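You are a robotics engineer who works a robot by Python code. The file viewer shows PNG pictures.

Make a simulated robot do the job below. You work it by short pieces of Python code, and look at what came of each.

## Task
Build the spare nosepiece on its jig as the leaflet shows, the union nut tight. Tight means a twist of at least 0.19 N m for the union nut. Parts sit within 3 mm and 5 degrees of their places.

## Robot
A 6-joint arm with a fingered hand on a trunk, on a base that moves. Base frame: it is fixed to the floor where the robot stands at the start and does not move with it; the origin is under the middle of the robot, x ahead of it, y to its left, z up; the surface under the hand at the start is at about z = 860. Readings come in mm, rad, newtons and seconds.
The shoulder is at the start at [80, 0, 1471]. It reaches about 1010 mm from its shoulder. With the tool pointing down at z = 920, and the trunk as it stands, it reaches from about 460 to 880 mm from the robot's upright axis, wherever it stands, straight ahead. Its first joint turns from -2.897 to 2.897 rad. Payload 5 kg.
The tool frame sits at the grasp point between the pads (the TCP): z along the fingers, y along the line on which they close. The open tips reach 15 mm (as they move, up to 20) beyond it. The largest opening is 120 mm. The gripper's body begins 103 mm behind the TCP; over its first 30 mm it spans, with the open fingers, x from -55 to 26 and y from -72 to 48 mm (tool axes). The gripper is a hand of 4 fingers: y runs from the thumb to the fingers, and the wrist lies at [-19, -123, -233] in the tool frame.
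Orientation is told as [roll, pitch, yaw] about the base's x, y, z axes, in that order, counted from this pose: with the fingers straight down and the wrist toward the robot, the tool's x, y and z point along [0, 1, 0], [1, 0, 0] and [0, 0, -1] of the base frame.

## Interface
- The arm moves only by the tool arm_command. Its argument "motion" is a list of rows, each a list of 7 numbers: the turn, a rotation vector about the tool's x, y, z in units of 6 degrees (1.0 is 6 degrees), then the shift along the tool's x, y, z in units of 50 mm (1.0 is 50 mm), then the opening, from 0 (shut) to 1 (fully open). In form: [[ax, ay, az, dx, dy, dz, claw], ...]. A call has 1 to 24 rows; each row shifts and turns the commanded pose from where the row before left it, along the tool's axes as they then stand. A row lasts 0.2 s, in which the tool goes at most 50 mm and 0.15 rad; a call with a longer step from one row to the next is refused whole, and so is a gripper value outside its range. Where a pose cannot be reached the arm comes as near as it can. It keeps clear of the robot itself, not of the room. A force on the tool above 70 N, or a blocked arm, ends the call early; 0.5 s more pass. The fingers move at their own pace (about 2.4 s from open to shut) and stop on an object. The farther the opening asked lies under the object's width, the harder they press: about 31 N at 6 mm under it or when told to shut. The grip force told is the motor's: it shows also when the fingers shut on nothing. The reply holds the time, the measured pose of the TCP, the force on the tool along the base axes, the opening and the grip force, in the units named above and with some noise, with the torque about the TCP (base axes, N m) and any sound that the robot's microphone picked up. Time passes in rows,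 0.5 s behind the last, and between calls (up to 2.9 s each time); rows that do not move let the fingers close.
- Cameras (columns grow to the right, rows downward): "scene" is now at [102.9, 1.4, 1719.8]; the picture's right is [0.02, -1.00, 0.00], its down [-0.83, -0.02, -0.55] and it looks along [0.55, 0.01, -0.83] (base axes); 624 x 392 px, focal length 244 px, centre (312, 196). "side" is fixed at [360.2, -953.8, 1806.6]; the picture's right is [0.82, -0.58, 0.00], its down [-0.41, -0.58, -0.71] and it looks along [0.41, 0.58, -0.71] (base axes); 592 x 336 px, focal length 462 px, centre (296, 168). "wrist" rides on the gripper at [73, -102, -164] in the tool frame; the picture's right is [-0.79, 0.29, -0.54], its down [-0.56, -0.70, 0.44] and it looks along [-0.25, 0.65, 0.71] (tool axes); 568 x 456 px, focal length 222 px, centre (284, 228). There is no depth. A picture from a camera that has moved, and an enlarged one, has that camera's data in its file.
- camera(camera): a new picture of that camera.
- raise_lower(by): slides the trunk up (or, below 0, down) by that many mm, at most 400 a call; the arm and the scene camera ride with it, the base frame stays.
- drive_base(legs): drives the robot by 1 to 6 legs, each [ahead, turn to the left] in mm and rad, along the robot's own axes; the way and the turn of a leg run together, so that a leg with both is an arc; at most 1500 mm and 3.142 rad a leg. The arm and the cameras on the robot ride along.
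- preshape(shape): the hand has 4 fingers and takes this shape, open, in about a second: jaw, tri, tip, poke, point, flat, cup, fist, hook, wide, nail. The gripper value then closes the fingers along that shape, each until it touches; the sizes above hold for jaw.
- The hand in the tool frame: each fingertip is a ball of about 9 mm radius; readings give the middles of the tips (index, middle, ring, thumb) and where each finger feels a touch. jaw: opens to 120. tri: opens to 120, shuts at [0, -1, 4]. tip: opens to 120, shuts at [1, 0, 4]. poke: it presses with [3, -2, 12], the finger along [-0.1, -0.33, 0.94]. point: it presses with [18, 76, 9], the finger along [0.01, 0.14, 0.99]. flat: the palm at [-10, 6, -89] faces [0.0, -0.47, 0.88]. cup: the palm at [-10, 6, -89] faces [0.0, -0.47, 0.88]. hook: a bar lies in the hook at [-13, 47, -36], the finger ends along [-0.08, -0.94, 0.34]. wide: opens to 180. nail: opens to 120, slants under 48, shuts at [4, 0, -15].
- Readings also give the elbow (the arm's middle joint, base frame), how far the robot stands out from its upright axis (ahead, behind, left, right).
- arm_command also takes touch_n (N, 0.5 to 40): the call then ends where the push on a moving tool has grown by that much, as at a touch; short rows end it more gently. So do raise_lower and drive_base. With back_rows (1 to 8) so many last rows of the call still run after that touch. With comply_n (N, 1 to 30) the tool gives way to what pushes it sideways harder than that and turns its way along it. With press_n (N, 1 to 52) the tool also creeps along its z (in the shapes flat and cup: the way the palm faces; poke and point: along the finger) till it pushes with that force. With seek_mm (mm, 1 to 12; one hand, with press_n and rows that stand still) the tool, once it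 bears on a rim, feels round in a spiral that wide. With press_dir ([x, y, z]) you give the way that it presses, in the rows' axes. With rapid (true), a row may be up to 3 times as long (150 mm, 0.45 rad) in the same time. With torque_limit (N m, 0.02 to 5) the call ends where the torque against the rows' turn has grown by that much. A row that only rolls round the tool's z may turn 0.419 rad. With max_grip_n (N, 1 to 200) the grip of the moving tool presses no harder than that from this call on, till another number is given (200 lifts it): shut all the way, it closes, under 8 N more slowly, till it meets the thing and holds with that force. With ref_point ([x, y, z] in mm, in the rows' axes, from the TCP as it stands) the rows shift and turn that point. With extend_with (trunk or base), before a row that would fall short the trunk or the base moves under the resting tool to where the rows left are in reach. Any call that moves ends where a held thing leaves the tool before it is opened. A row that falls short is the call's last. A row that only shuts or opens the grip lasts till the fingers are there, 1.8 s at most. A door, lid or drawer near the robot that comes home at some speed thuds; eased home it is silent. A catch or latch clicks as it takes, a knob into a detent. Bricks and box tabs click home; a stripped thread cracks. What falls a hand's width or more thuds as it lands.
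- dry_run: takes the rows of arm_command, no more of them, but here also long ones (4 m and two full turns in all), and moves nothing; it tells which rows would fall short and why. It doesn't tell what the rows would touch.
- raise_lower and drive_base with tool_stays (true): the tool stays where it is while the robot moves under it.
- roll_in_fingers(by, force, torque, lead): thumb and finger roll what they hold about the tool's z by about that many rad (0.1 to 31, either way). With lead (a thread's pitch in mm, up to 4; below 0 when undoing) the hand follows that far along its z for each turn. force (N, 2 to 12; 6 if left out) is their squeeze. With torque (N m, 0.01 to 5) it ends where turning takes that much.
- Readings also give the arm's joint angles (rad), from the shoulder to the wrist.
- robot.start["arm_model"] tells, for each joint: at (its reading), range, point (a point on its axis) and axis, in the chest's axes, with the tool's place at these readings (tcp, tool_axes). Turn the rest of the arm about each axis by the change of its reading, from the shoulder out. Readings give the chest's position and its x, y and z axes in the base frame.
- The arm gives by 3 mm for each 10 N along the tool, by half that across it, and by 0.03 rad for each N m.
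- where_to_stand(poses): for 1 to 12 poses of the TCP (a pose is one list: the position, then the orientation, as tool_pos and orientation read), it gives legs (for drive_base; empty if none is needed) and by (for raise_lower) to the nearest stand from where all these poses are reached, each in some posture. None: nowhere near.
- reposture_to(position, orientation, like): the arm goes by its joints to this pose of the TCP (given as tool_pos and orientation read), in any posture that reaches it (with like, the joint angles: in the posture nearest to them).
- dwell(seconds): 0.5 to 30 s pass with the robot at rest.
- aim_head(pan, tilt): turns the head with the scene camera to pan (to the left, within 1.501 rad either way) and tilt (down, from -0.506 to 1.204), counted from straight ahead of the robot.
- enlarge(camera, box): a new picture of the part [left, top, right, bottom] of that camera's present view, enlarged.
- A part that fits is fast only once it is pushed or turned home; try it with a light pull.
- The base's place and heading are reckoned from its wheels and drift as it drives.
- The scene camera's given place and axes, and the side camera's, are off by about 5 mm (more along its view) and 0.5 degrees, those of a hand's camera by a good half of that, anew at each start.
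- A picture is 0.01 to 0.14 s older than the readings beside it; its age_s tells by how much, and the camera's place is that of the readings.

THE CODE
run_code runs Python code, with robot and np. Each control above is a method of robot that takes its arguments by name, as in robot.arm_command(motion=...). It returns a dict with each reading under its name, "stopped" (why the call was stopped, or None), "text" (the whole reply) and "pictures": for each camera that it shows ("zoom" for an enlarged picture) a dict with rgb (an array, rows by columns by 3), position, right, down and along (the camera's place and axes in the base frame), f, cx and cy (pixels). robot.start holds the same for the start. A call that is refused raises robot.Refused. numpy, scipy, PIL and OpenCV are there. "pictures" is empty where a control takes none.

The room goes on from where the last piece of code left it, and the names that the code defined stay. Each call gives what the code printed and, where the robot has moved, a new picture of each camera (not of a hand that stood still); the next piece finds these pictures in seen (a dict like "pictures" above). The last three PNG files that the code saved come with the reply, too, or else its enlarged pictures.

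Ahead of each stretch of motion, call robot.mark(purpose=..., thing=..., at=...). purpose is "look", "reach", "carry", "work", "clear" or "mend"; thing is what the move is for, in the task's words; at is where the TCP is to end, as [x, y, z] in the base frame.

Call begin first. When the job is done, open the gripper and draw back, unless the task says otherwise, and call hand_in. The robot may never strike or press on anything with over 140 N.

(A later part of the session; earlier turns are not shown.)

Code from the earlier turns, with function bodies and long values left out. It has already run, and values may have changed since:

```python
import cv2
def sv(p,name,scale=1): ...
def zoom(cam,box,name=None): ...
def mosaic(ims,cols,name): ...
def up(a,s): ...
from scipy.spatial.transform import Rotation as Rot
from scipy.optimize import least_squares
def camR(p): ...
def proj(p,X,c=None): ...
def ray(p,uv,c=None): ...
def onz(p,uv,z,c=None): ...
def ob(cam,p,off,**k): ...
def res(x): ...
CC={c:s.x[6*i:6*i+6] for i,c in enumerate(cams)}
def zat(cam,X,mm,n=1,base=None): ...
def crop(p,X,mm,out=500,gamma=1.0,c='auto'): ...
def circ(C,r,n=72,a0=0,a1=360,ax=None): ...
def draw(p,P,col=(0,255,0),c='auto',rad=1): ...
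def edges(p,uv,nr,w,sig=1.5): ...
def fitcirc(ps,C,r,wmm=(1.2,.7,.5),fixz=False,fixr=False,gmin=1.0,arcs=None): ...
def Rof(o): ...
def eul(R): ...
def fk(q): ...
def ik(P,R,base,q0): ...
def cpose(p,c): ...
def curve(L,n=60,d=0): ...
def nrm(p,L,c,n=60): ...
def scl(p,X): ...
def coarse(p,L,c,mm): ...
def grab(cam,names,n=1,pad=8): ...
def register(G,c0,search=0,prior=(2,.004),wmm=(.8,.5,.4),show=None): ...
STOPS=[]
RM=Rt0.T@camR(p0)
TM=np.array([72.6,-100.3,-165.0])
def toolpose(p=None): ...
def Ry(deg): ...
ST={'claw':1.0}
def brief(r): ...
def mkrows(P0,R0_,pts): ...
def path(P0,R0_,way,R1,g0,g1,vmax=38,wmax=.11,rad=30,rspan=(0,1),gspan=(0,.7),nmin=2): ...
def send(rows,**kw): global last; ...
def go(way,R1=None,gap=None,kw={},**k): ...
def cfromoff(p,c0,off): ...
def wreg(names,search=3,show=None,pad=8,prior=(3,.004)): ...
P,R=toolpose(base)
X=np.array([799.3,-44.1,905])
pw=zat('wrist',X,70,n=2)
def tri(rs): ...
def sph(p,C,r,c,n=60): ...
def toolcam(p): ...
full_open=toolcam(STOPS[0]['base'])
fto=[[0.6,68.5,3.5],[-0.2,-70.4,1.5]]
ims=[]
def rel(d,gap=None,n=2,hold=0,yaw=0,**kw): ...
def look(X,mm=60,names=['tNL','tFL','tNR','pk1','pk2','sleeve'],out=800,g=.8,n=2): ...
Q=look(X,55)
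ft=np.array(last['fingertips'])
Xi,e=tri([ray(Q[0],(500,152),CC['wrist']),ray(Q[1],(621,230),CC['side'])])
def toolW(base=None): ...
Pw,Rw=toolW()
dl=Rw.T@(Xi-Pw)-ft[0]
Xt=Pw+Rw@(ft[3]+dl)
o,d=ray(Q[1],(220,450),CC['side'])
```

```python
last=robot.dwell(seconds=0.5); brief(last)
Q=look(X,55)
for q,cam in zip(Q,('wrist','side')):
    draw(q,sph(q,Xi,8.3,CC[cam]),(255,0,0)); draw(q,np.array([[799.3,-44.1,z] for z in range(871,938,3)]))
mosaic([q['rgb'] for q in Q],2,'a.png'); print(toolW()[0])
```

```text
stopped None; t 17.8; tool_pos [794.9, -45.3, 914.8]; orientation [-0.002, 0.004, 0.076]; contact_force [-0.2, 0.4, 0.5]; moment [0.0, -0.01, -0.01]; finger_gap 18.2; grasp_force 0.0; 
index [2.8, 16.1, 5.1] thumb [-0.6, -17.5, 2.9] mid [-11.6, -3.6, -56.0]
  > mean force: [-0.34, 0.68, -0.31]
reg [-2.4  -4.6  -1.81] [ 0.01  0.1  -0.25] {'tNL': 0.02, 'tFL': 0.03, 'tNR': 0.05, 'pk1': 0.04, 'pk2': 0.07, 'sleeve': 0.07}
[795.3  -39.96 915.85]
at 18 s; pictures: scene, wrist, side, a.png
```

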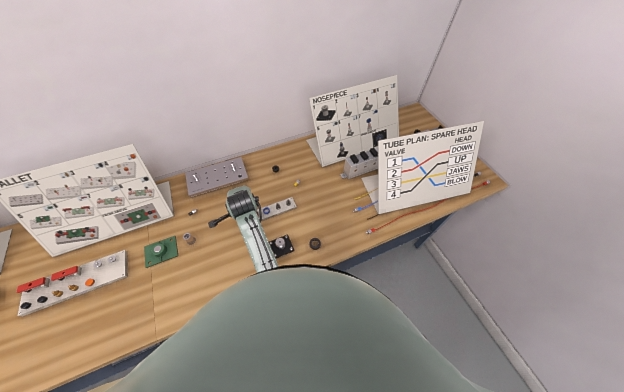

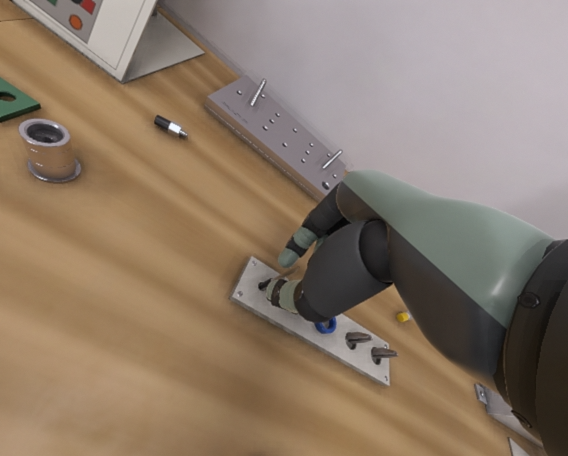

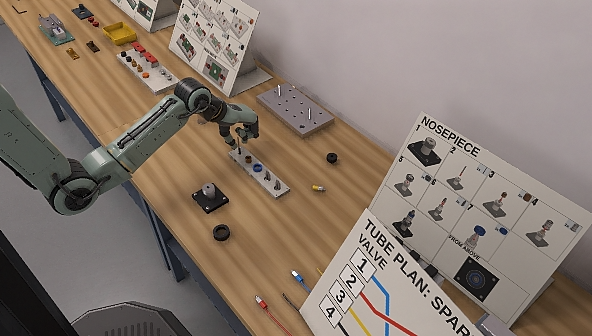

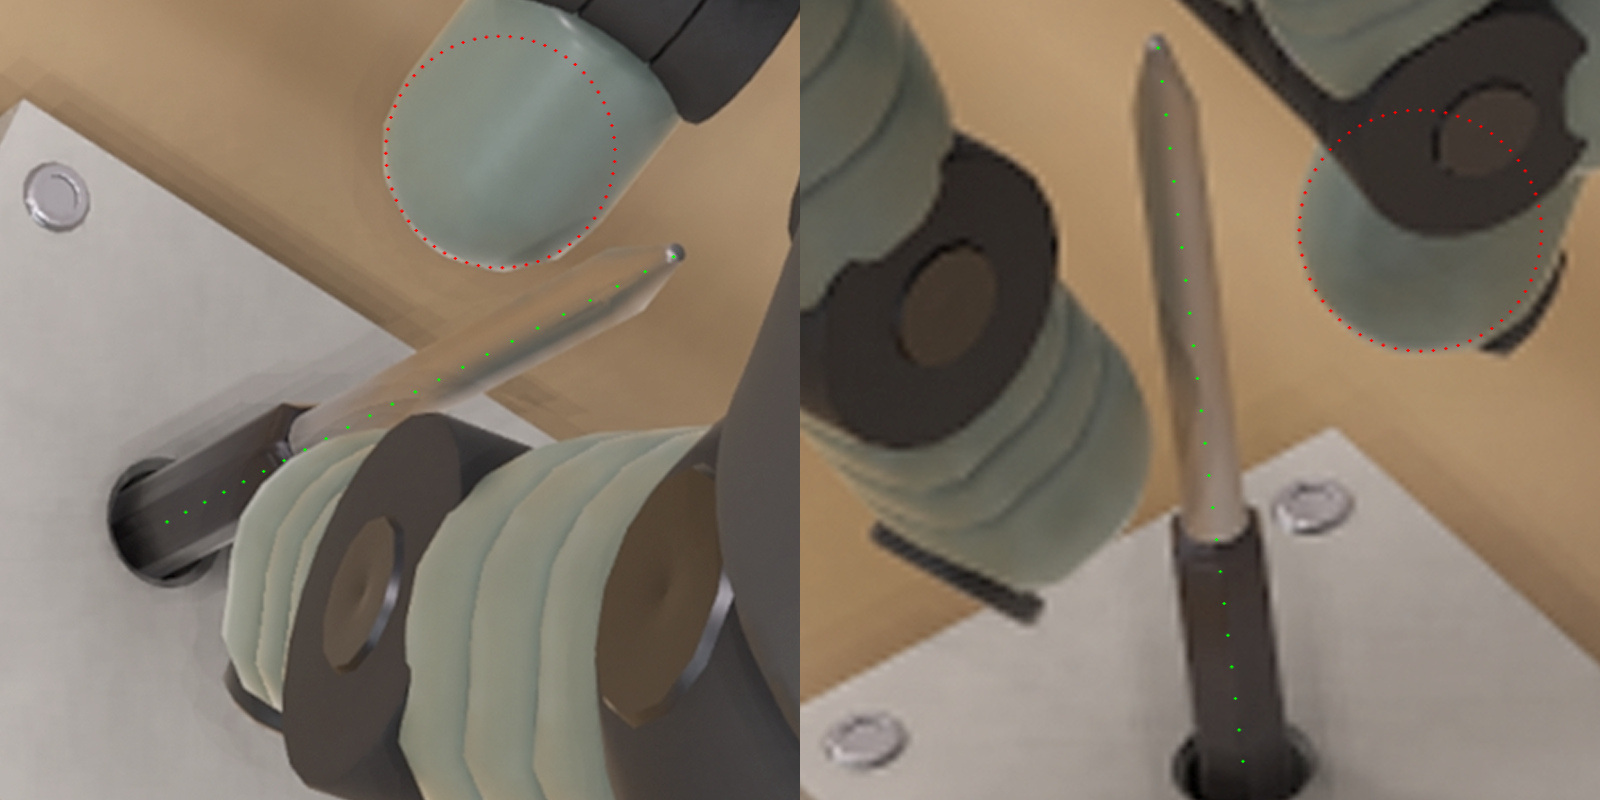

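```python
P,R=toolpose(); d=R.T@np.array([-2.1,0.1,0])/50; g=ST['claw']
robot.mark(purpose='reach',thing='bit',at=(P+[-2.1,.1,0]).tolist())
r=send([[0,0,0,*d,g],[0,0,0,0,0,0,g],[0,0,0,0,0,0,0],[0,0,0,0,0,0,0]],max_grip_n=12)
Q=look(X,75); print(toolW()[0])
for q in Q: draw(q,np.array([[799.3,-44.1,z] for z in range(871,938,3)]))
mosaic([q['rgb'] for q in Q],2,'a.png')
```

```text
stopped None; t 19.6; tool_pos [793.9, -46.0, 914.7]; orientation [-0.002, 0.004, 0.076]; contact_force [0.1, 0.0, -0.4]; moment [0.03, 0.01, 0.0]; finger_gap 3.4; grasp_force 12.1; 
index [3.2, 7.8, 4.6] thumb [0.3, -10.4, 2.5] mid [-10.8, -3.7, -60.0]
  > mean force: [0.01, -0.11, -0.03]
  > touch: [[1.7, 1.9, 4.8], -, -, [1.7, -1.7, 2.7]]
  > joints allow a turn about the tool's z of: [1.745, -2.269]
reg [-3.74 -2.29 -2.31] [-0.01  0.08 -0.28] {'tNL': 0.02, 'tFL': 0.04, 'tNR': 0.05, 'pk1': 0.05, 'pk2': 0.07, 'sleeve': 0.07}
[793.47 -40.86 915.56]
at 20 s; pictures: scene, wrist, side, a.png
```

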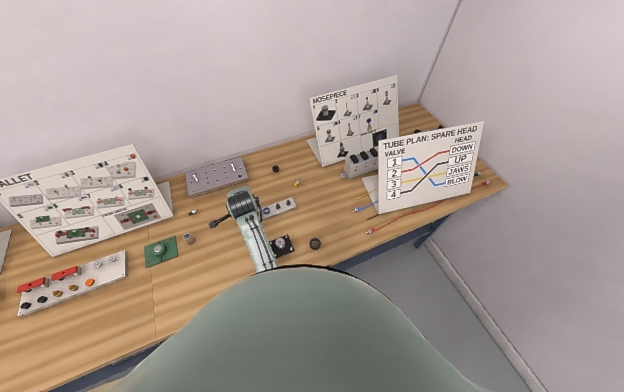

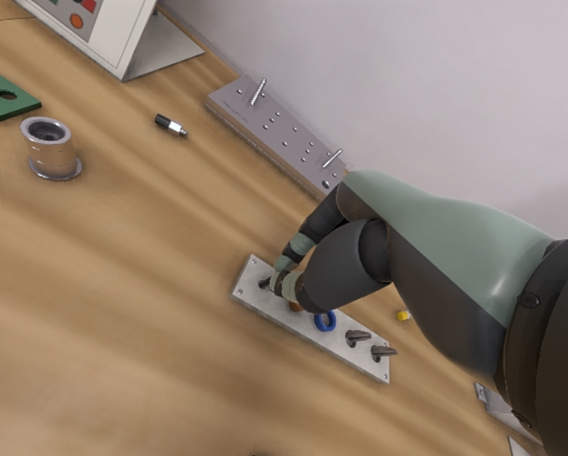

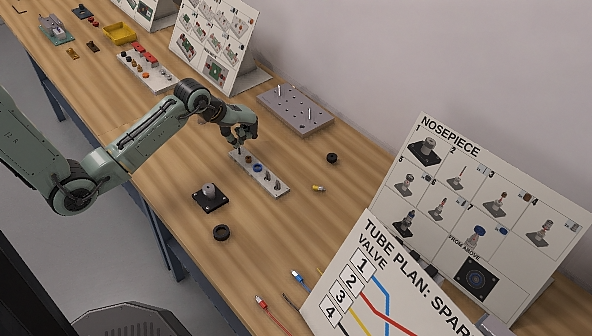

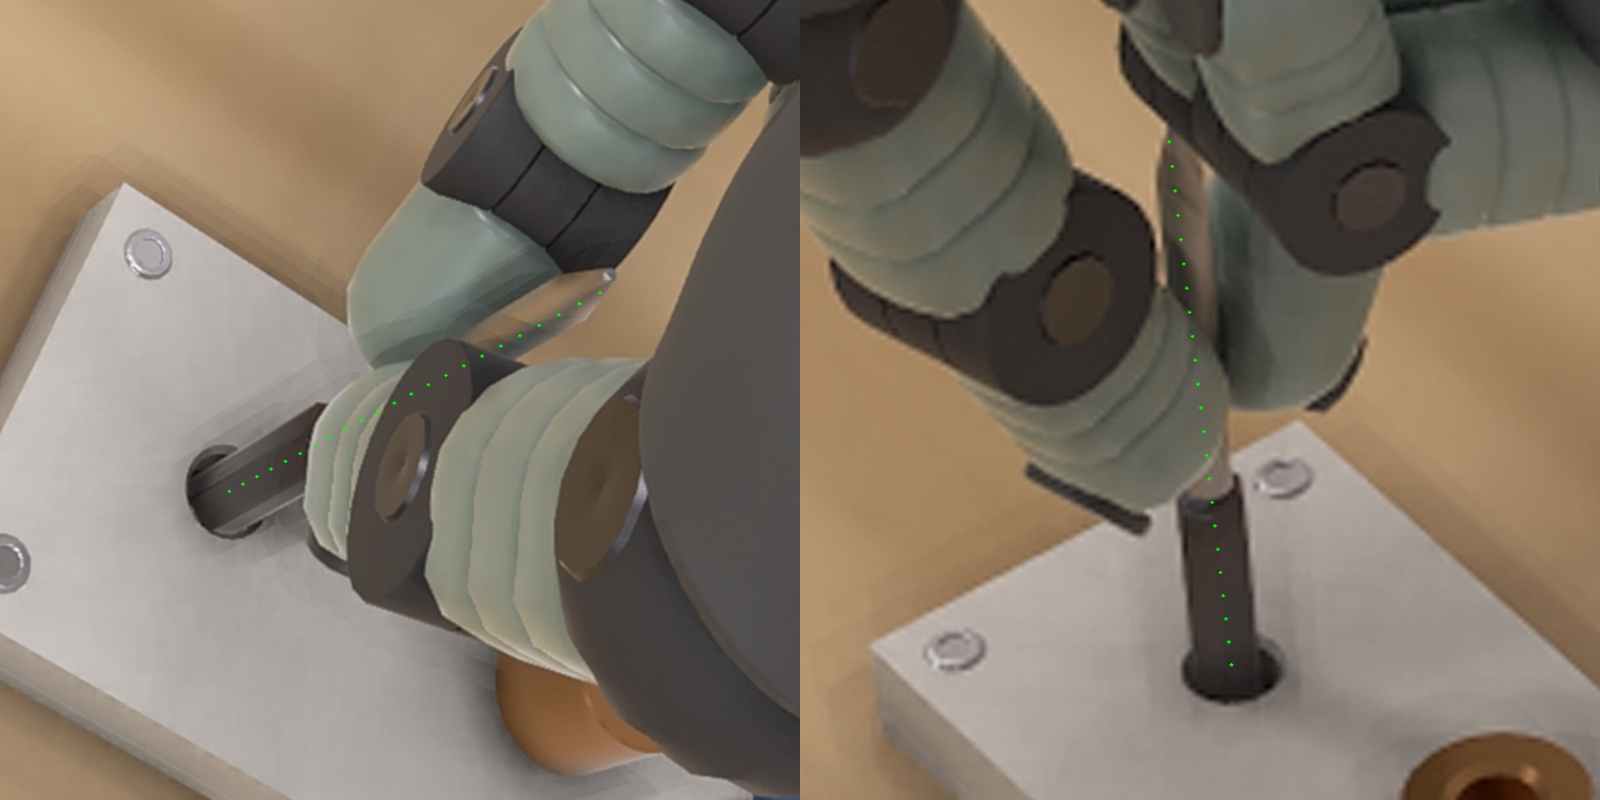

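```python
P,R=toolpose(); Pw0,Rw0=toolW()
d=np.array([646.9-799.3,-146.0+44.1,0])
robot.mark(purpose='carry',thing='bit',at=(P+d+[0,0,55]).tolist())
r=go([P+[0,0,72],P+d+[0,0,72],P+d+[0,0,55]],vmax=30,rad=30)
JN=['jNL','jFL','jNR','jFR','post','tNL','tFL','sleeve','nut']
base,c=wreg(JN,search=5,show='b.png')
Pw,Rw=toolW(); print(Pw,Pw-Pw0-d,np.degrees(eul(Rw)))
H=np.array([646.9,-146.0,909.44])
Q=[crop(zat(cam,H+[0,0,32],95,n=2),H+[0,0,32],95,800,.7) for cam in ('wrist','side')]
for q in Q: draw(q,np.array([H+[0,0,z] for z in range(0,80,3)]))
mosaic([q['rgb'] for q in Q],2,'a.png')
```

```text
13 rows
stopped None; t 22.6; tool_pos [640.9, -148.9, 968.3]; orientation [0.0, 0.004, 0.076]; contact_force [0.1, -0.8, -0.4]; moment [-0.04, 0.03, 0.0]; finger_gap 1.5; grasp_force 12.4; 
index [3.2, 7.8, 4.6] thumb [0.3, -10.4, 2.5] mid [-10.6, -2.6, -68.5]
  > touch: [[2.8, 1.5, 4.5], -, -, [1.2, -2.4, 4.2]]
  > joints allow a turn about the tool's z of: [1.396, -1.047]
pose [ 641.52 -148.23  968.65] [0.04 0.11 4.38] err [-0.74 -1.15 -1.02]
reg [-3.97 -4.22 -2.19] [ 0.05  0.21 -0.19] {'jNL': 0.07, 'jFL': 0.07, 'jNR': 0.07, 'jFR': 0.12, 'post': 0.02, 'tNL': 0.03, 'tFL': 0.04, 'sleeve': 0.08, 'nut': 0.01}
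[ 641.9  -142.75  970.45] [ 0.83  0.01 54.88] [-0.22  0.    4.45]
at 23 s; pictures: scene, wrist, side, b.png, a.png
```

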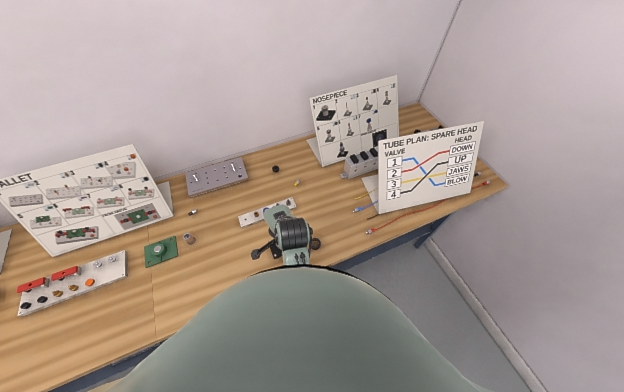

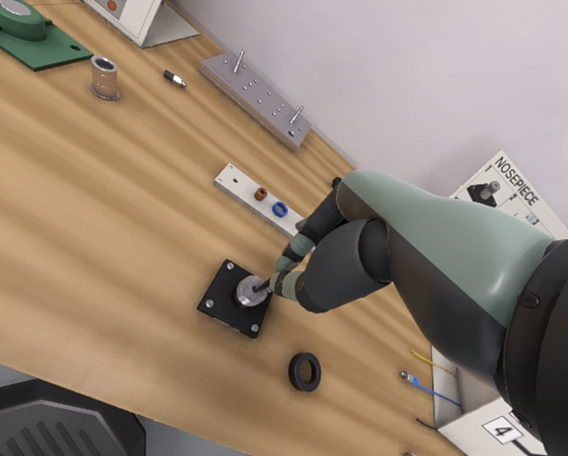

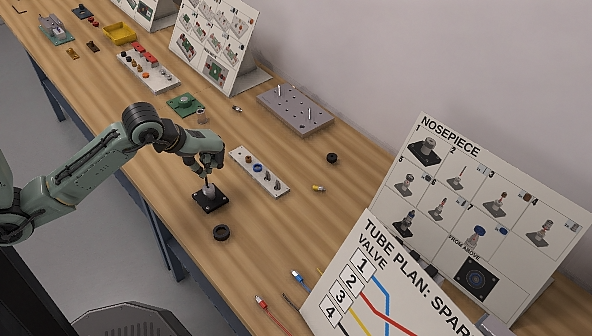

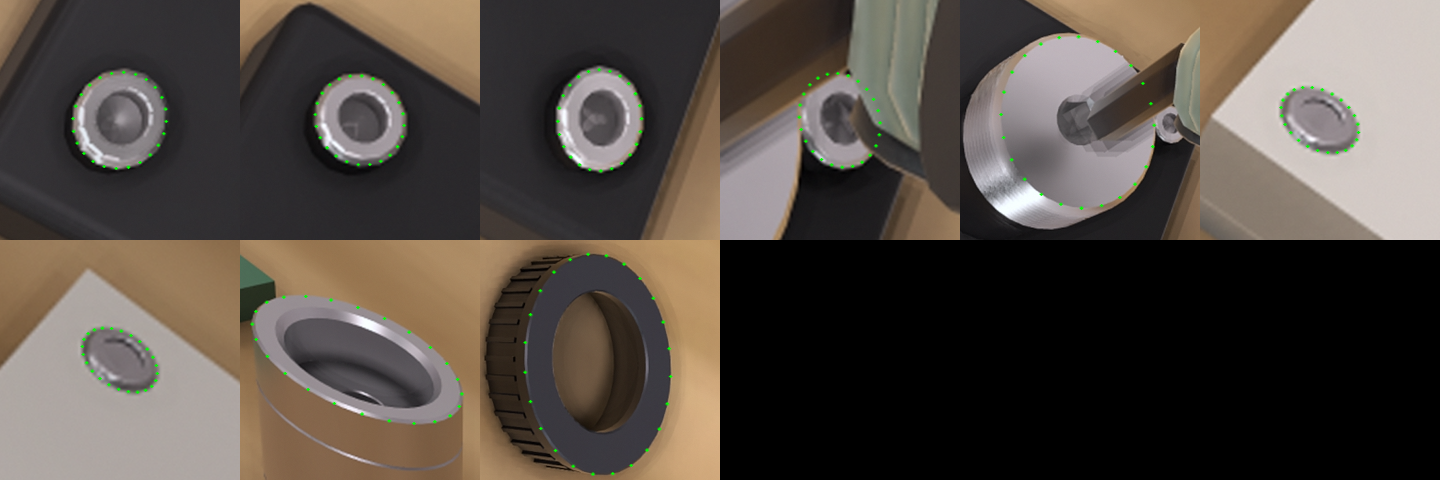

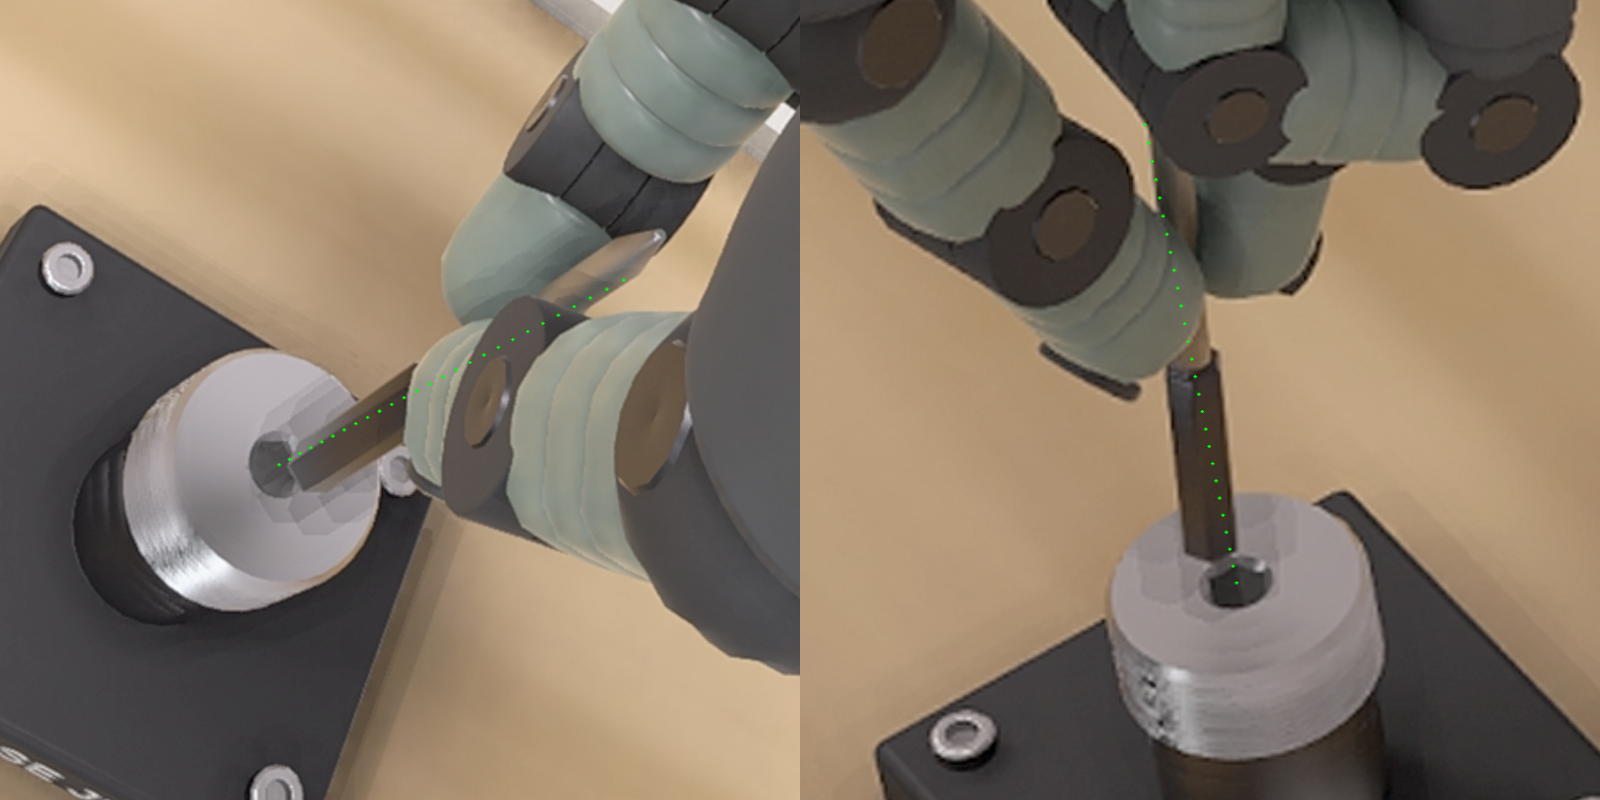

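```python
def grid(q,step=100):
    im=np.ascontiguousarray(q['rgb'].copy())
    for v in range(0,im.shape[0],step):
        for u in range(0,im.shape[1],step): cv2.drawMarker(im,(u,v),(0,255,255),cv2.MARKER_CROSS,7,1)
    return im
Xs=H+[0,0,20]
PW=zat('wrist',H+[0,0,40],100,n=3); PS=zat('side',H+[0,0,35],70,n=3)
Q=[crop(zat(cam,Xs,45,n=3),Xs,42,800,.55) for cam in ('wrist','side')]
mosaic([grid(q) for q in Q],2,'a.png')
```

```text
at 23 s; pictures: a.png
```

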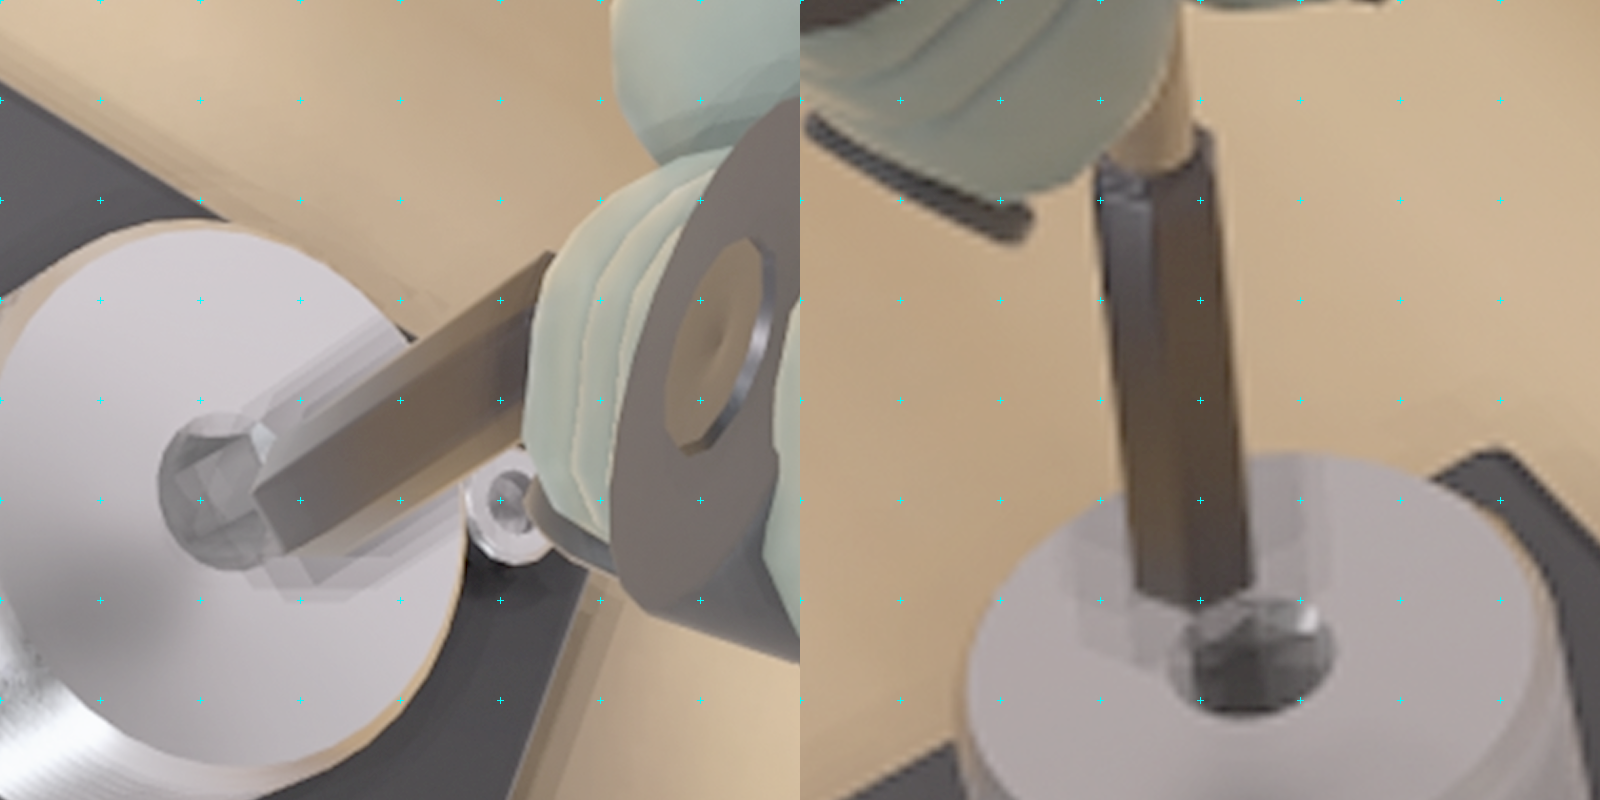

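```python
qtip=crop(PW,H+[0,0,32],95,800,.7)
def bitpt(x,az,h,r=None):
    Rb=Rot.from_rotvec([x[3],x[4],0]).as_matrix(); a=np.radians(az)+x[5]; r=x[6] if r is None else r
    return x[:3]+Rb@np.array([r*np.cos(a),r*np.sin(a),h])
def pl(q,cam,A,B,uv):
    a,b=proj(q,A,CC[cam]),proj(q,B,CC[cam]); t=(b-a)/np.linalg.norm(b-a); v=np.array(uv)-a; return t[0]*v[1]-t[1]*v[0]
def fbit(x):
    r=[]
    for q,cam,az,uv in [(Q[0],'wrist',124.5,(253,493)),(Q[0],'wrist',184.5,(287,553)),(Q[1],'side',184.5,(337,585)),(Q[1],'side',244.5,(390,608)),(Q[1],'side',304.5,(454,582))]:
        r+=list(proj(q,bitpt(x,az,0),CC[cam])-uv)
    for q,cam,az,uvs in [(Q[0],'wrist',64.5,[(420,340),(548,252)]),(Q[0],'wrist',244.5,[(400,515),(520,442)]),(Q[0],'wrist',124.5,[(400,393)]),(Q[1],'side',184.5,[(296,210)]),(Q[1],'side',304.5,[(415,170)]),(Q[1],'side',244.5,[(353,210)])]:
        for uv in uvs: r.append(pl(q,cam,bitpt(x,az,0),bitpt(x,az,25),uv))
    r+=list(2*(proj(qtip,bitpt(x,0,x[7],0),CC['wrist'])-(660,235)))
    return np.array(r)
s=least_squares(fbit,np.array([*(H+[0,0,7]),0,0,0,3.6,75])); xb=s.x
print('bottom',xb[:3]-H,'tilt',np.degrees(xb[3:6]),'r,L',xb[6:],s.fun.round(1))
for q,cam in zip(Q,('wrist','side')):
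    for az in np.arange(4.5,360,60): draw(q,np.array([bitpt(xb,az,h) for h in range(0,28,2)]),(255,0,0))
mosaic([q['rgb'] for q in Q],2,'a.png')
```

```text
bottom [-2.43 -1.18 10.14] tilt [-1.2   4.84 -3.4 ] r,L [ 3.55 72.93] [ 0.3 -0.2 -0.1 -2.2 -2.7  1.5  2.5 -0.4 -1.1  0.3 -0.2  0.5 -2.6  1.1  0.3 -0.7  1.3 -0.7  0.2  0.3]
at 23 s; pictures: a.png
```

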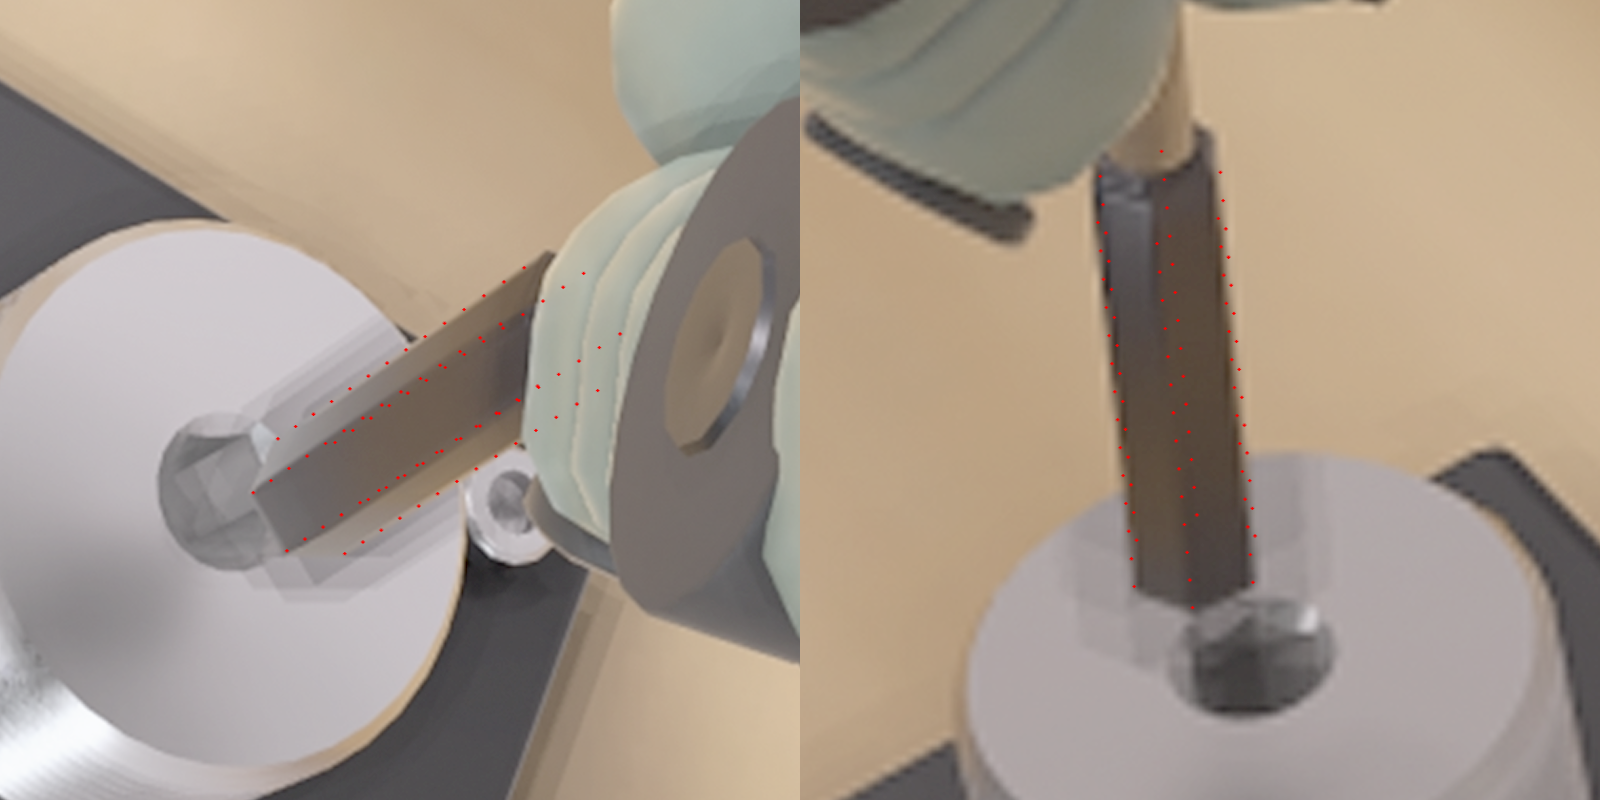

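```python
Pw,Rw=toolW()
ax=Rot.from_rotvec([xb[3],xb[4],0]).as_matrix()[:,2]
for h in (43,45,47): print(h,Rw.T@(xb[:3]+ax*h-Pw))
DL=np.array([-6.3,6.6,2.0])
def tcpW():
    Pw,Rw=toolW(); return Pw+Rw@DL,Rw
def movepart(pt,tg,Rr=np.eye(3),n=3,hold=0,purpose='carry',thing='',**kw):
    T,Rw=tcpW(); P,R=toolpose(); rv=Rot.from_matrix(Rr).as_rotvec(); pts=[]
    for k in range(1,n+1):
        e=k/n; Rk=Rot.from_rotvec(rv*e).as_matrix()
        pts.append((pt+(np.array(tg)-pt)*e+Rk@(T-pt),Rk@Rw,ST['claw']))
    robot.mark(purpose=purpose,thing=thing,at=(P+pts[-1][0]-T).tolist())
    print('tcp shift',pts[-1][0]-T)
    return send(mkrows(T,Rw,pts)+[[0,0,0,0,0,0,ST['claw']]]*hold,**kw)
Rb=Rot.from_rotvec([xb[3],xb[4],0]).as_matrix()@Rot.from_euler('z',xb[5]).as_matrix()
BT=(Rw.T@(xb[:3]-Pw),Rw.T@Rb)
r=movepart(xb[:3],H+[0,0,4],Rb.T,thing='bit')
base,c=wreg(['jNL','jFL','jNR','post','tNL','tFL','sleeve','nut'])
def bitnow():
    Pw,Rw=toolW(); B=Pw+Rw@BT[0]; Rb=Rw@BT[1]; print('foot',B-H,'rot',np.degrees(Rot.from_matrix(Rb).as_rotvec())); return B,Rb
def showbit():
    B,Rb=bitnow(); Xs=H+[0,0,14]
    Q=[crop(zat(cam,Xs,45,n=2),Xs,42,800,.55) for cam in ('wrist','side')]
    for q in Q:
        for az in np.radians(np.arange(4.5,360,60)): draw(q,np.array([B+Rb@[3.55*np.cos(az),3.55*np.sin(az),h] for h in range(0,28,3)]),(255,0,0))
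    mosaic([q['rgb'] for q in Q],2,'a.png'); return B,Rb
B,Rb=showbit()
```

```text
43 [-3.97  5.9   8.05]
45 [-3.95  6.08  6.05]
47 [-3.93  6.25  4.06]
tcp shift [-1.57  0.18 -5.97]
stopped None; t 23.5; tool_pos [639.5, -148.0, 963.9]; orientation [0.013, -0.08, 0.134]; contact_force [-2.2, -0.9, 0.0]; moment [0.02, -0.01, -0.01]; finger_gap 1.5; grasp_force 12.3; 
index [3.2, 7.8, 4.6] thumb [0.3, -10.4, 2.5] mid [-10.6, -2.6, -68.5]
  > touch: [[2.4, 1.5, 4.2], -, -, [1.2, -1.8, 3.7]]
  > joints allow a turn about the tool's z of: [0.0, -1.222]
reg [-3.32 -3.37 -1.38] [-0.02  0.22 -0.18] {'jNL': 0.04, 'jFL': 0.08, 'jNR': 0.04, 'post': 0.02, 'tNL': 0.02, 'tFL': 0.04, 'sleeve': 0.07, 'nut': 0.02}
foot [-0.98  0.12  4.44] rot [-0.11  0.19 -0.05]
at 23 s; pictures: scene, wrist, side, a.png
```

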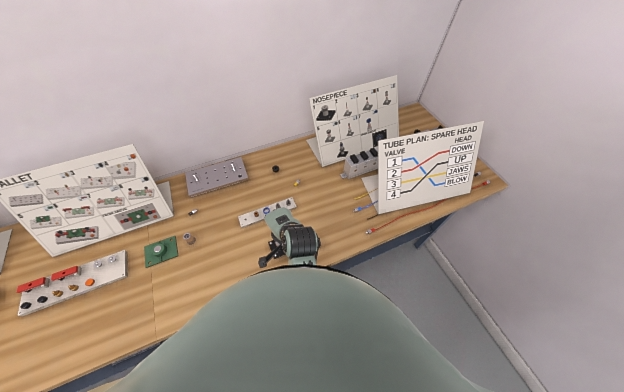

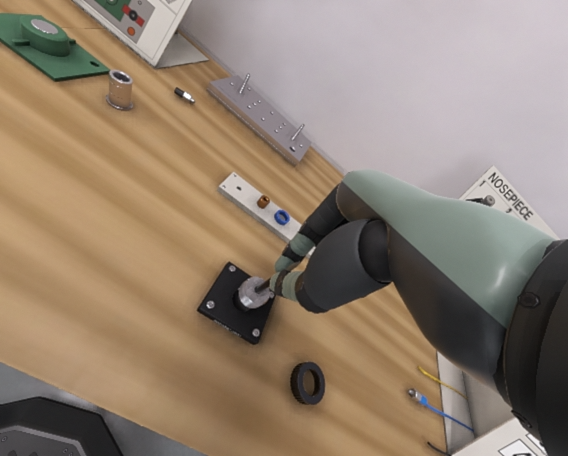

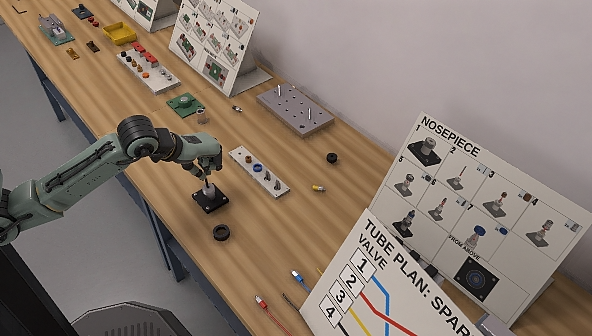

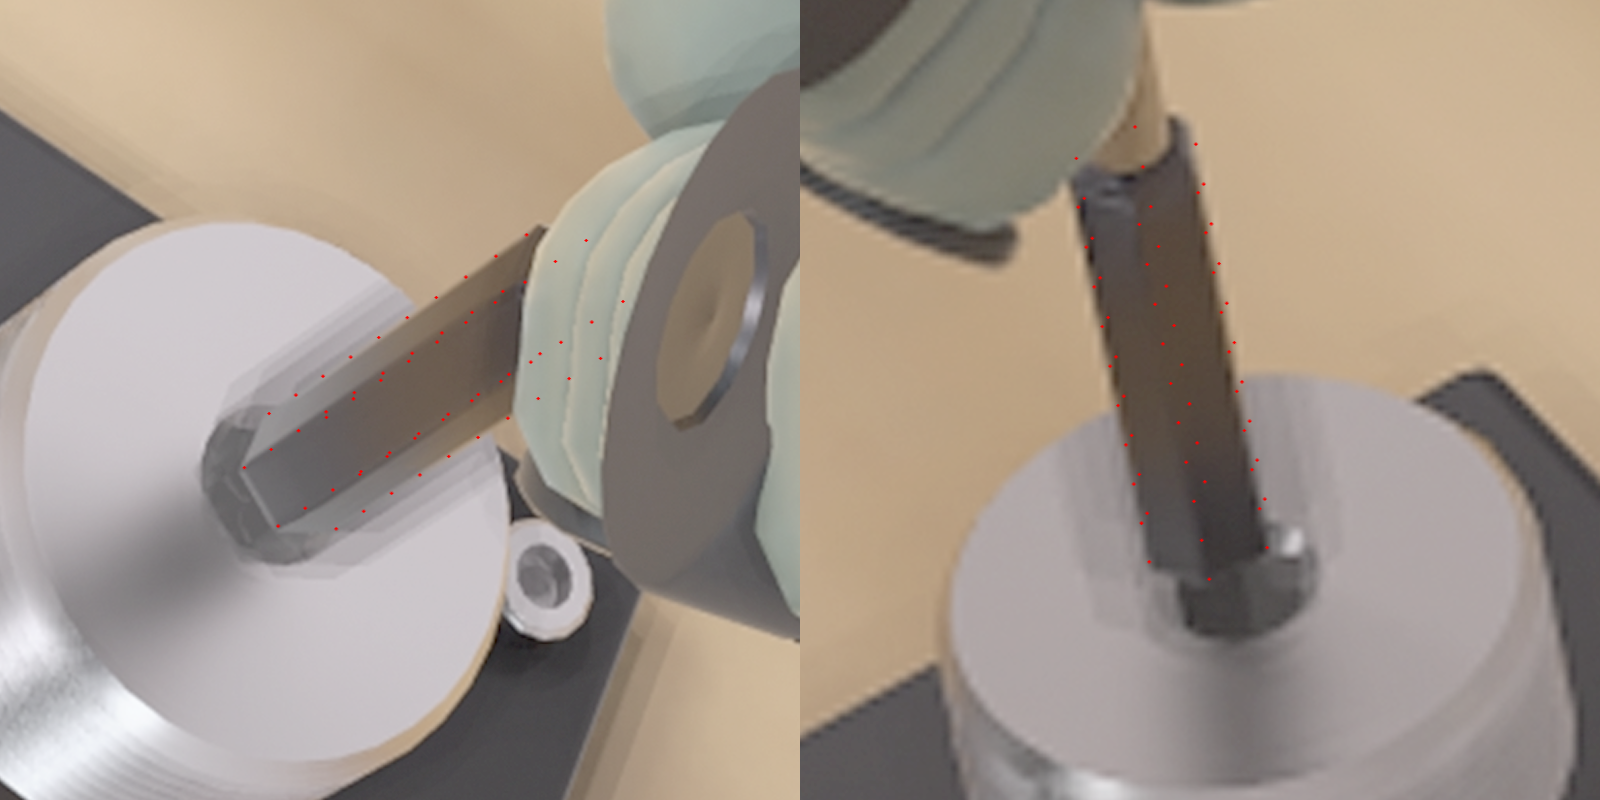

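```python
def lower(dxy,dz,step=3,first=1.5,touch=3,purpose='carry',thing='',**kw):
    P,R=toolpose(); pts=[]; z=first
    pts.append((P+[dxy[0],dxy[1],-min(z,dz)],R,ST['claw']))
    while z<dz-1e-6:
        z=min(dz,z+step); pts.append((P+[dxy[0],dxy[1],-z],R,ST['claw']))
    robot.mark(purpose=purpose,thing=thing,at=pts[-1][0].tolist())
    if touch: kw['touch_n']=touch
    return send(mkrows(P,R,pts),**kw)
r=lower([.95,-.1],28,step=2.5,first=1,thing='bit')
base,c=wreg(['jNL','jFL','jNR','post','tNL','tFL','sleeve','nut'])
B,Rb=showbit()
```

```text
stopped stopped in row 10: the force on the tool changed by as much as was asked; the commanded pose now lies on the row's line, as far along as the tool got; t 25.9; tool_pos [640.4, -146.4, 945.7]; orientation [0.012, -0.079, 0.132]; contact_force [0.7, -0.4, 1.7]; moment [0.01, 0.03, 0.0]; finger_gap 1.5; grasp_force 12.4; 
index [3.2, 7.8, 4.6] thumb [0.3, -10.4, 2.5] mid [-10.6, -2.6, -68.5]
  > touch: [[2.5, 1.5, 4.3], -, -, [1.2, -2.1, 3.7]]
  > joints allow a turn about the tool's z of: [0.0, -1.222]
  > stopped in row 10: the force on the tool changed by as much as was asked; the commanded pose now lies on the row's line, as far along as the tool got
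reg [-1.05 -4.33 -2.11] [-0.    0.13 -0.18] {'jNL': 0.05, 'jFL': 0.08, 'jNR': 0.05, 'post': 0.02, 'tNL': 0.03, 'tFL': 0.04, 'sleeve': 0.08, 'nut': 0.03}
foot [  0.47   0.28 -12.95] rot [-0.11  0.19 -0.12]
at 26 s; pictures: scene, wrist, side, a.png
```

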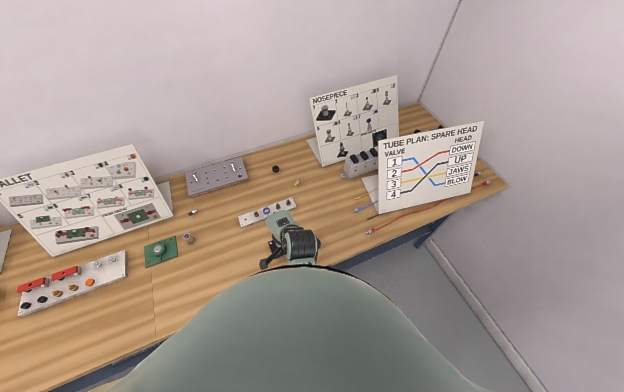

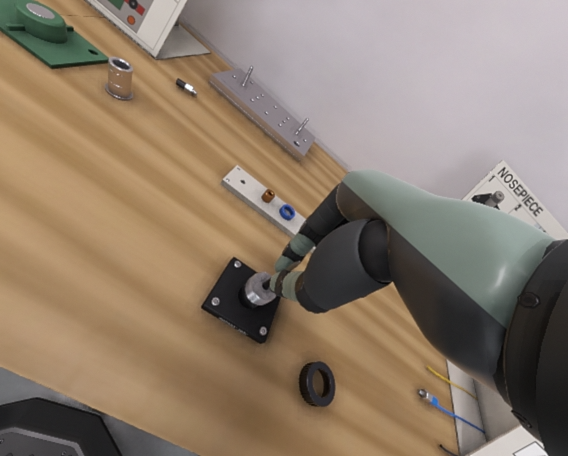

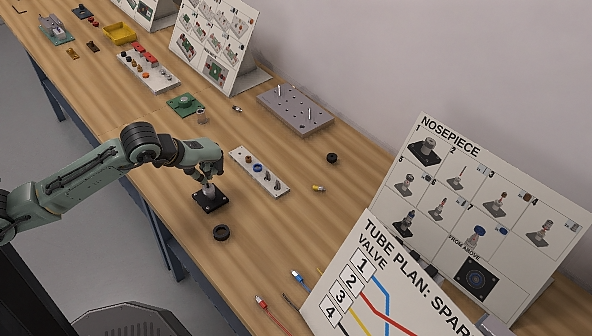

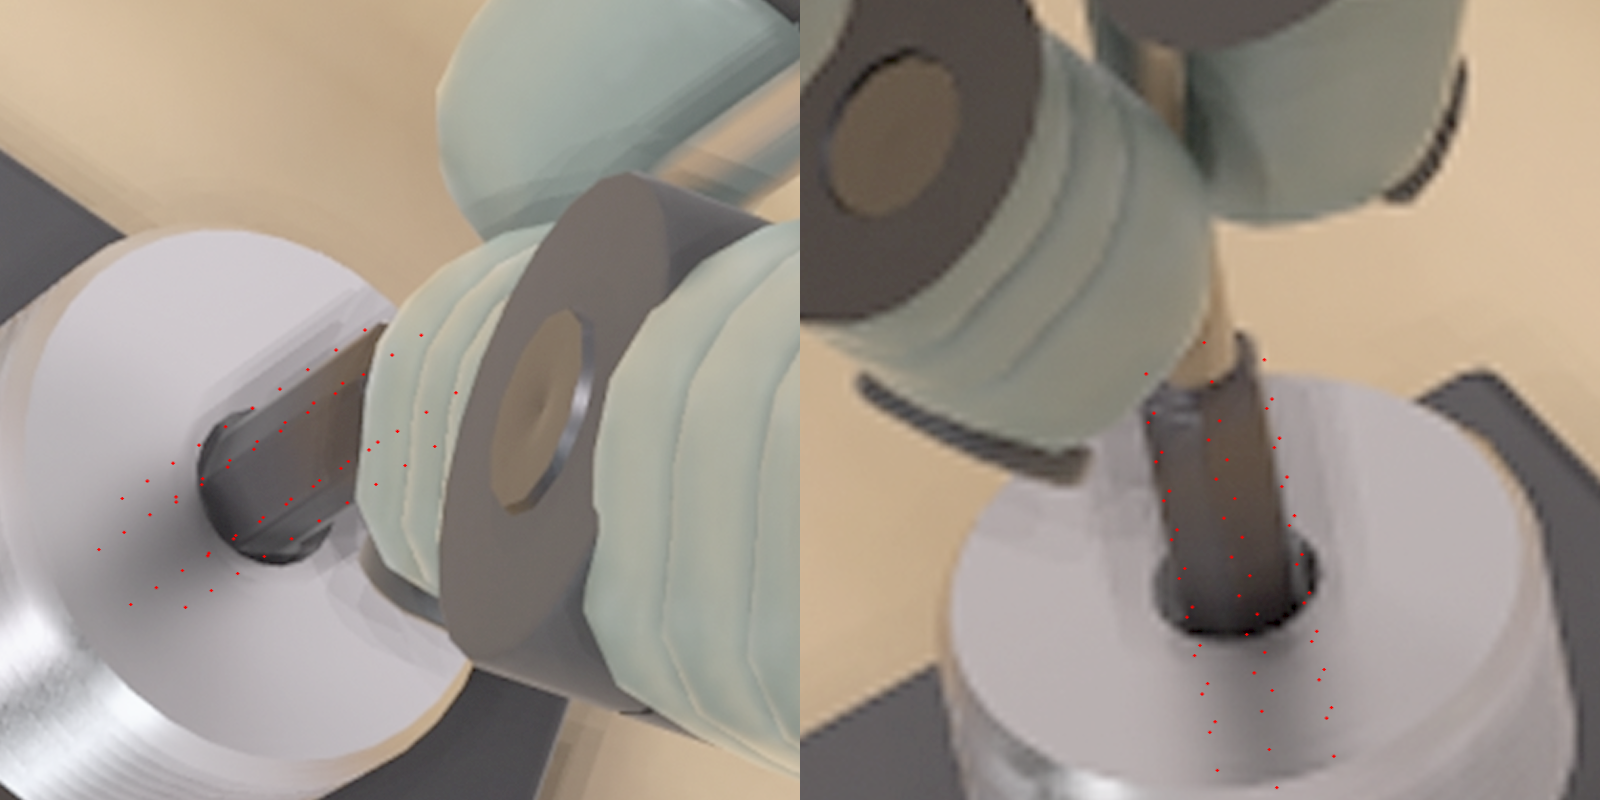

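```python
B_=[[316,122,342,150],[336,120,362,148],[352,90,378,118],[334,94,360,122],[328,136,358,166],[368,86,394,114]]
ims=[]
for b in B_:
    z=np.mean([zoom('scene',b)['rgb'] for _ in range(3)],0).astype(np.uint8); ims.append(up(z[:,120:510],1.5))
mosaic(ims,3,'a.png')
B_=[[392,168,424,200],[485,183,517,219],[528,214,562,250],[422,192,456,226]]
ims=[]
for b in B_:
    z=np.mean([zoom('side',b)['rgb'] for _ in range(3)],0).astype(np.uint8); ims.append(grid(dict(rgb=up(z[:,120:470],2))))
mosaic(ims,2,'b.png')
```

```text
at 26 s; pictures: a.png, b.png
```

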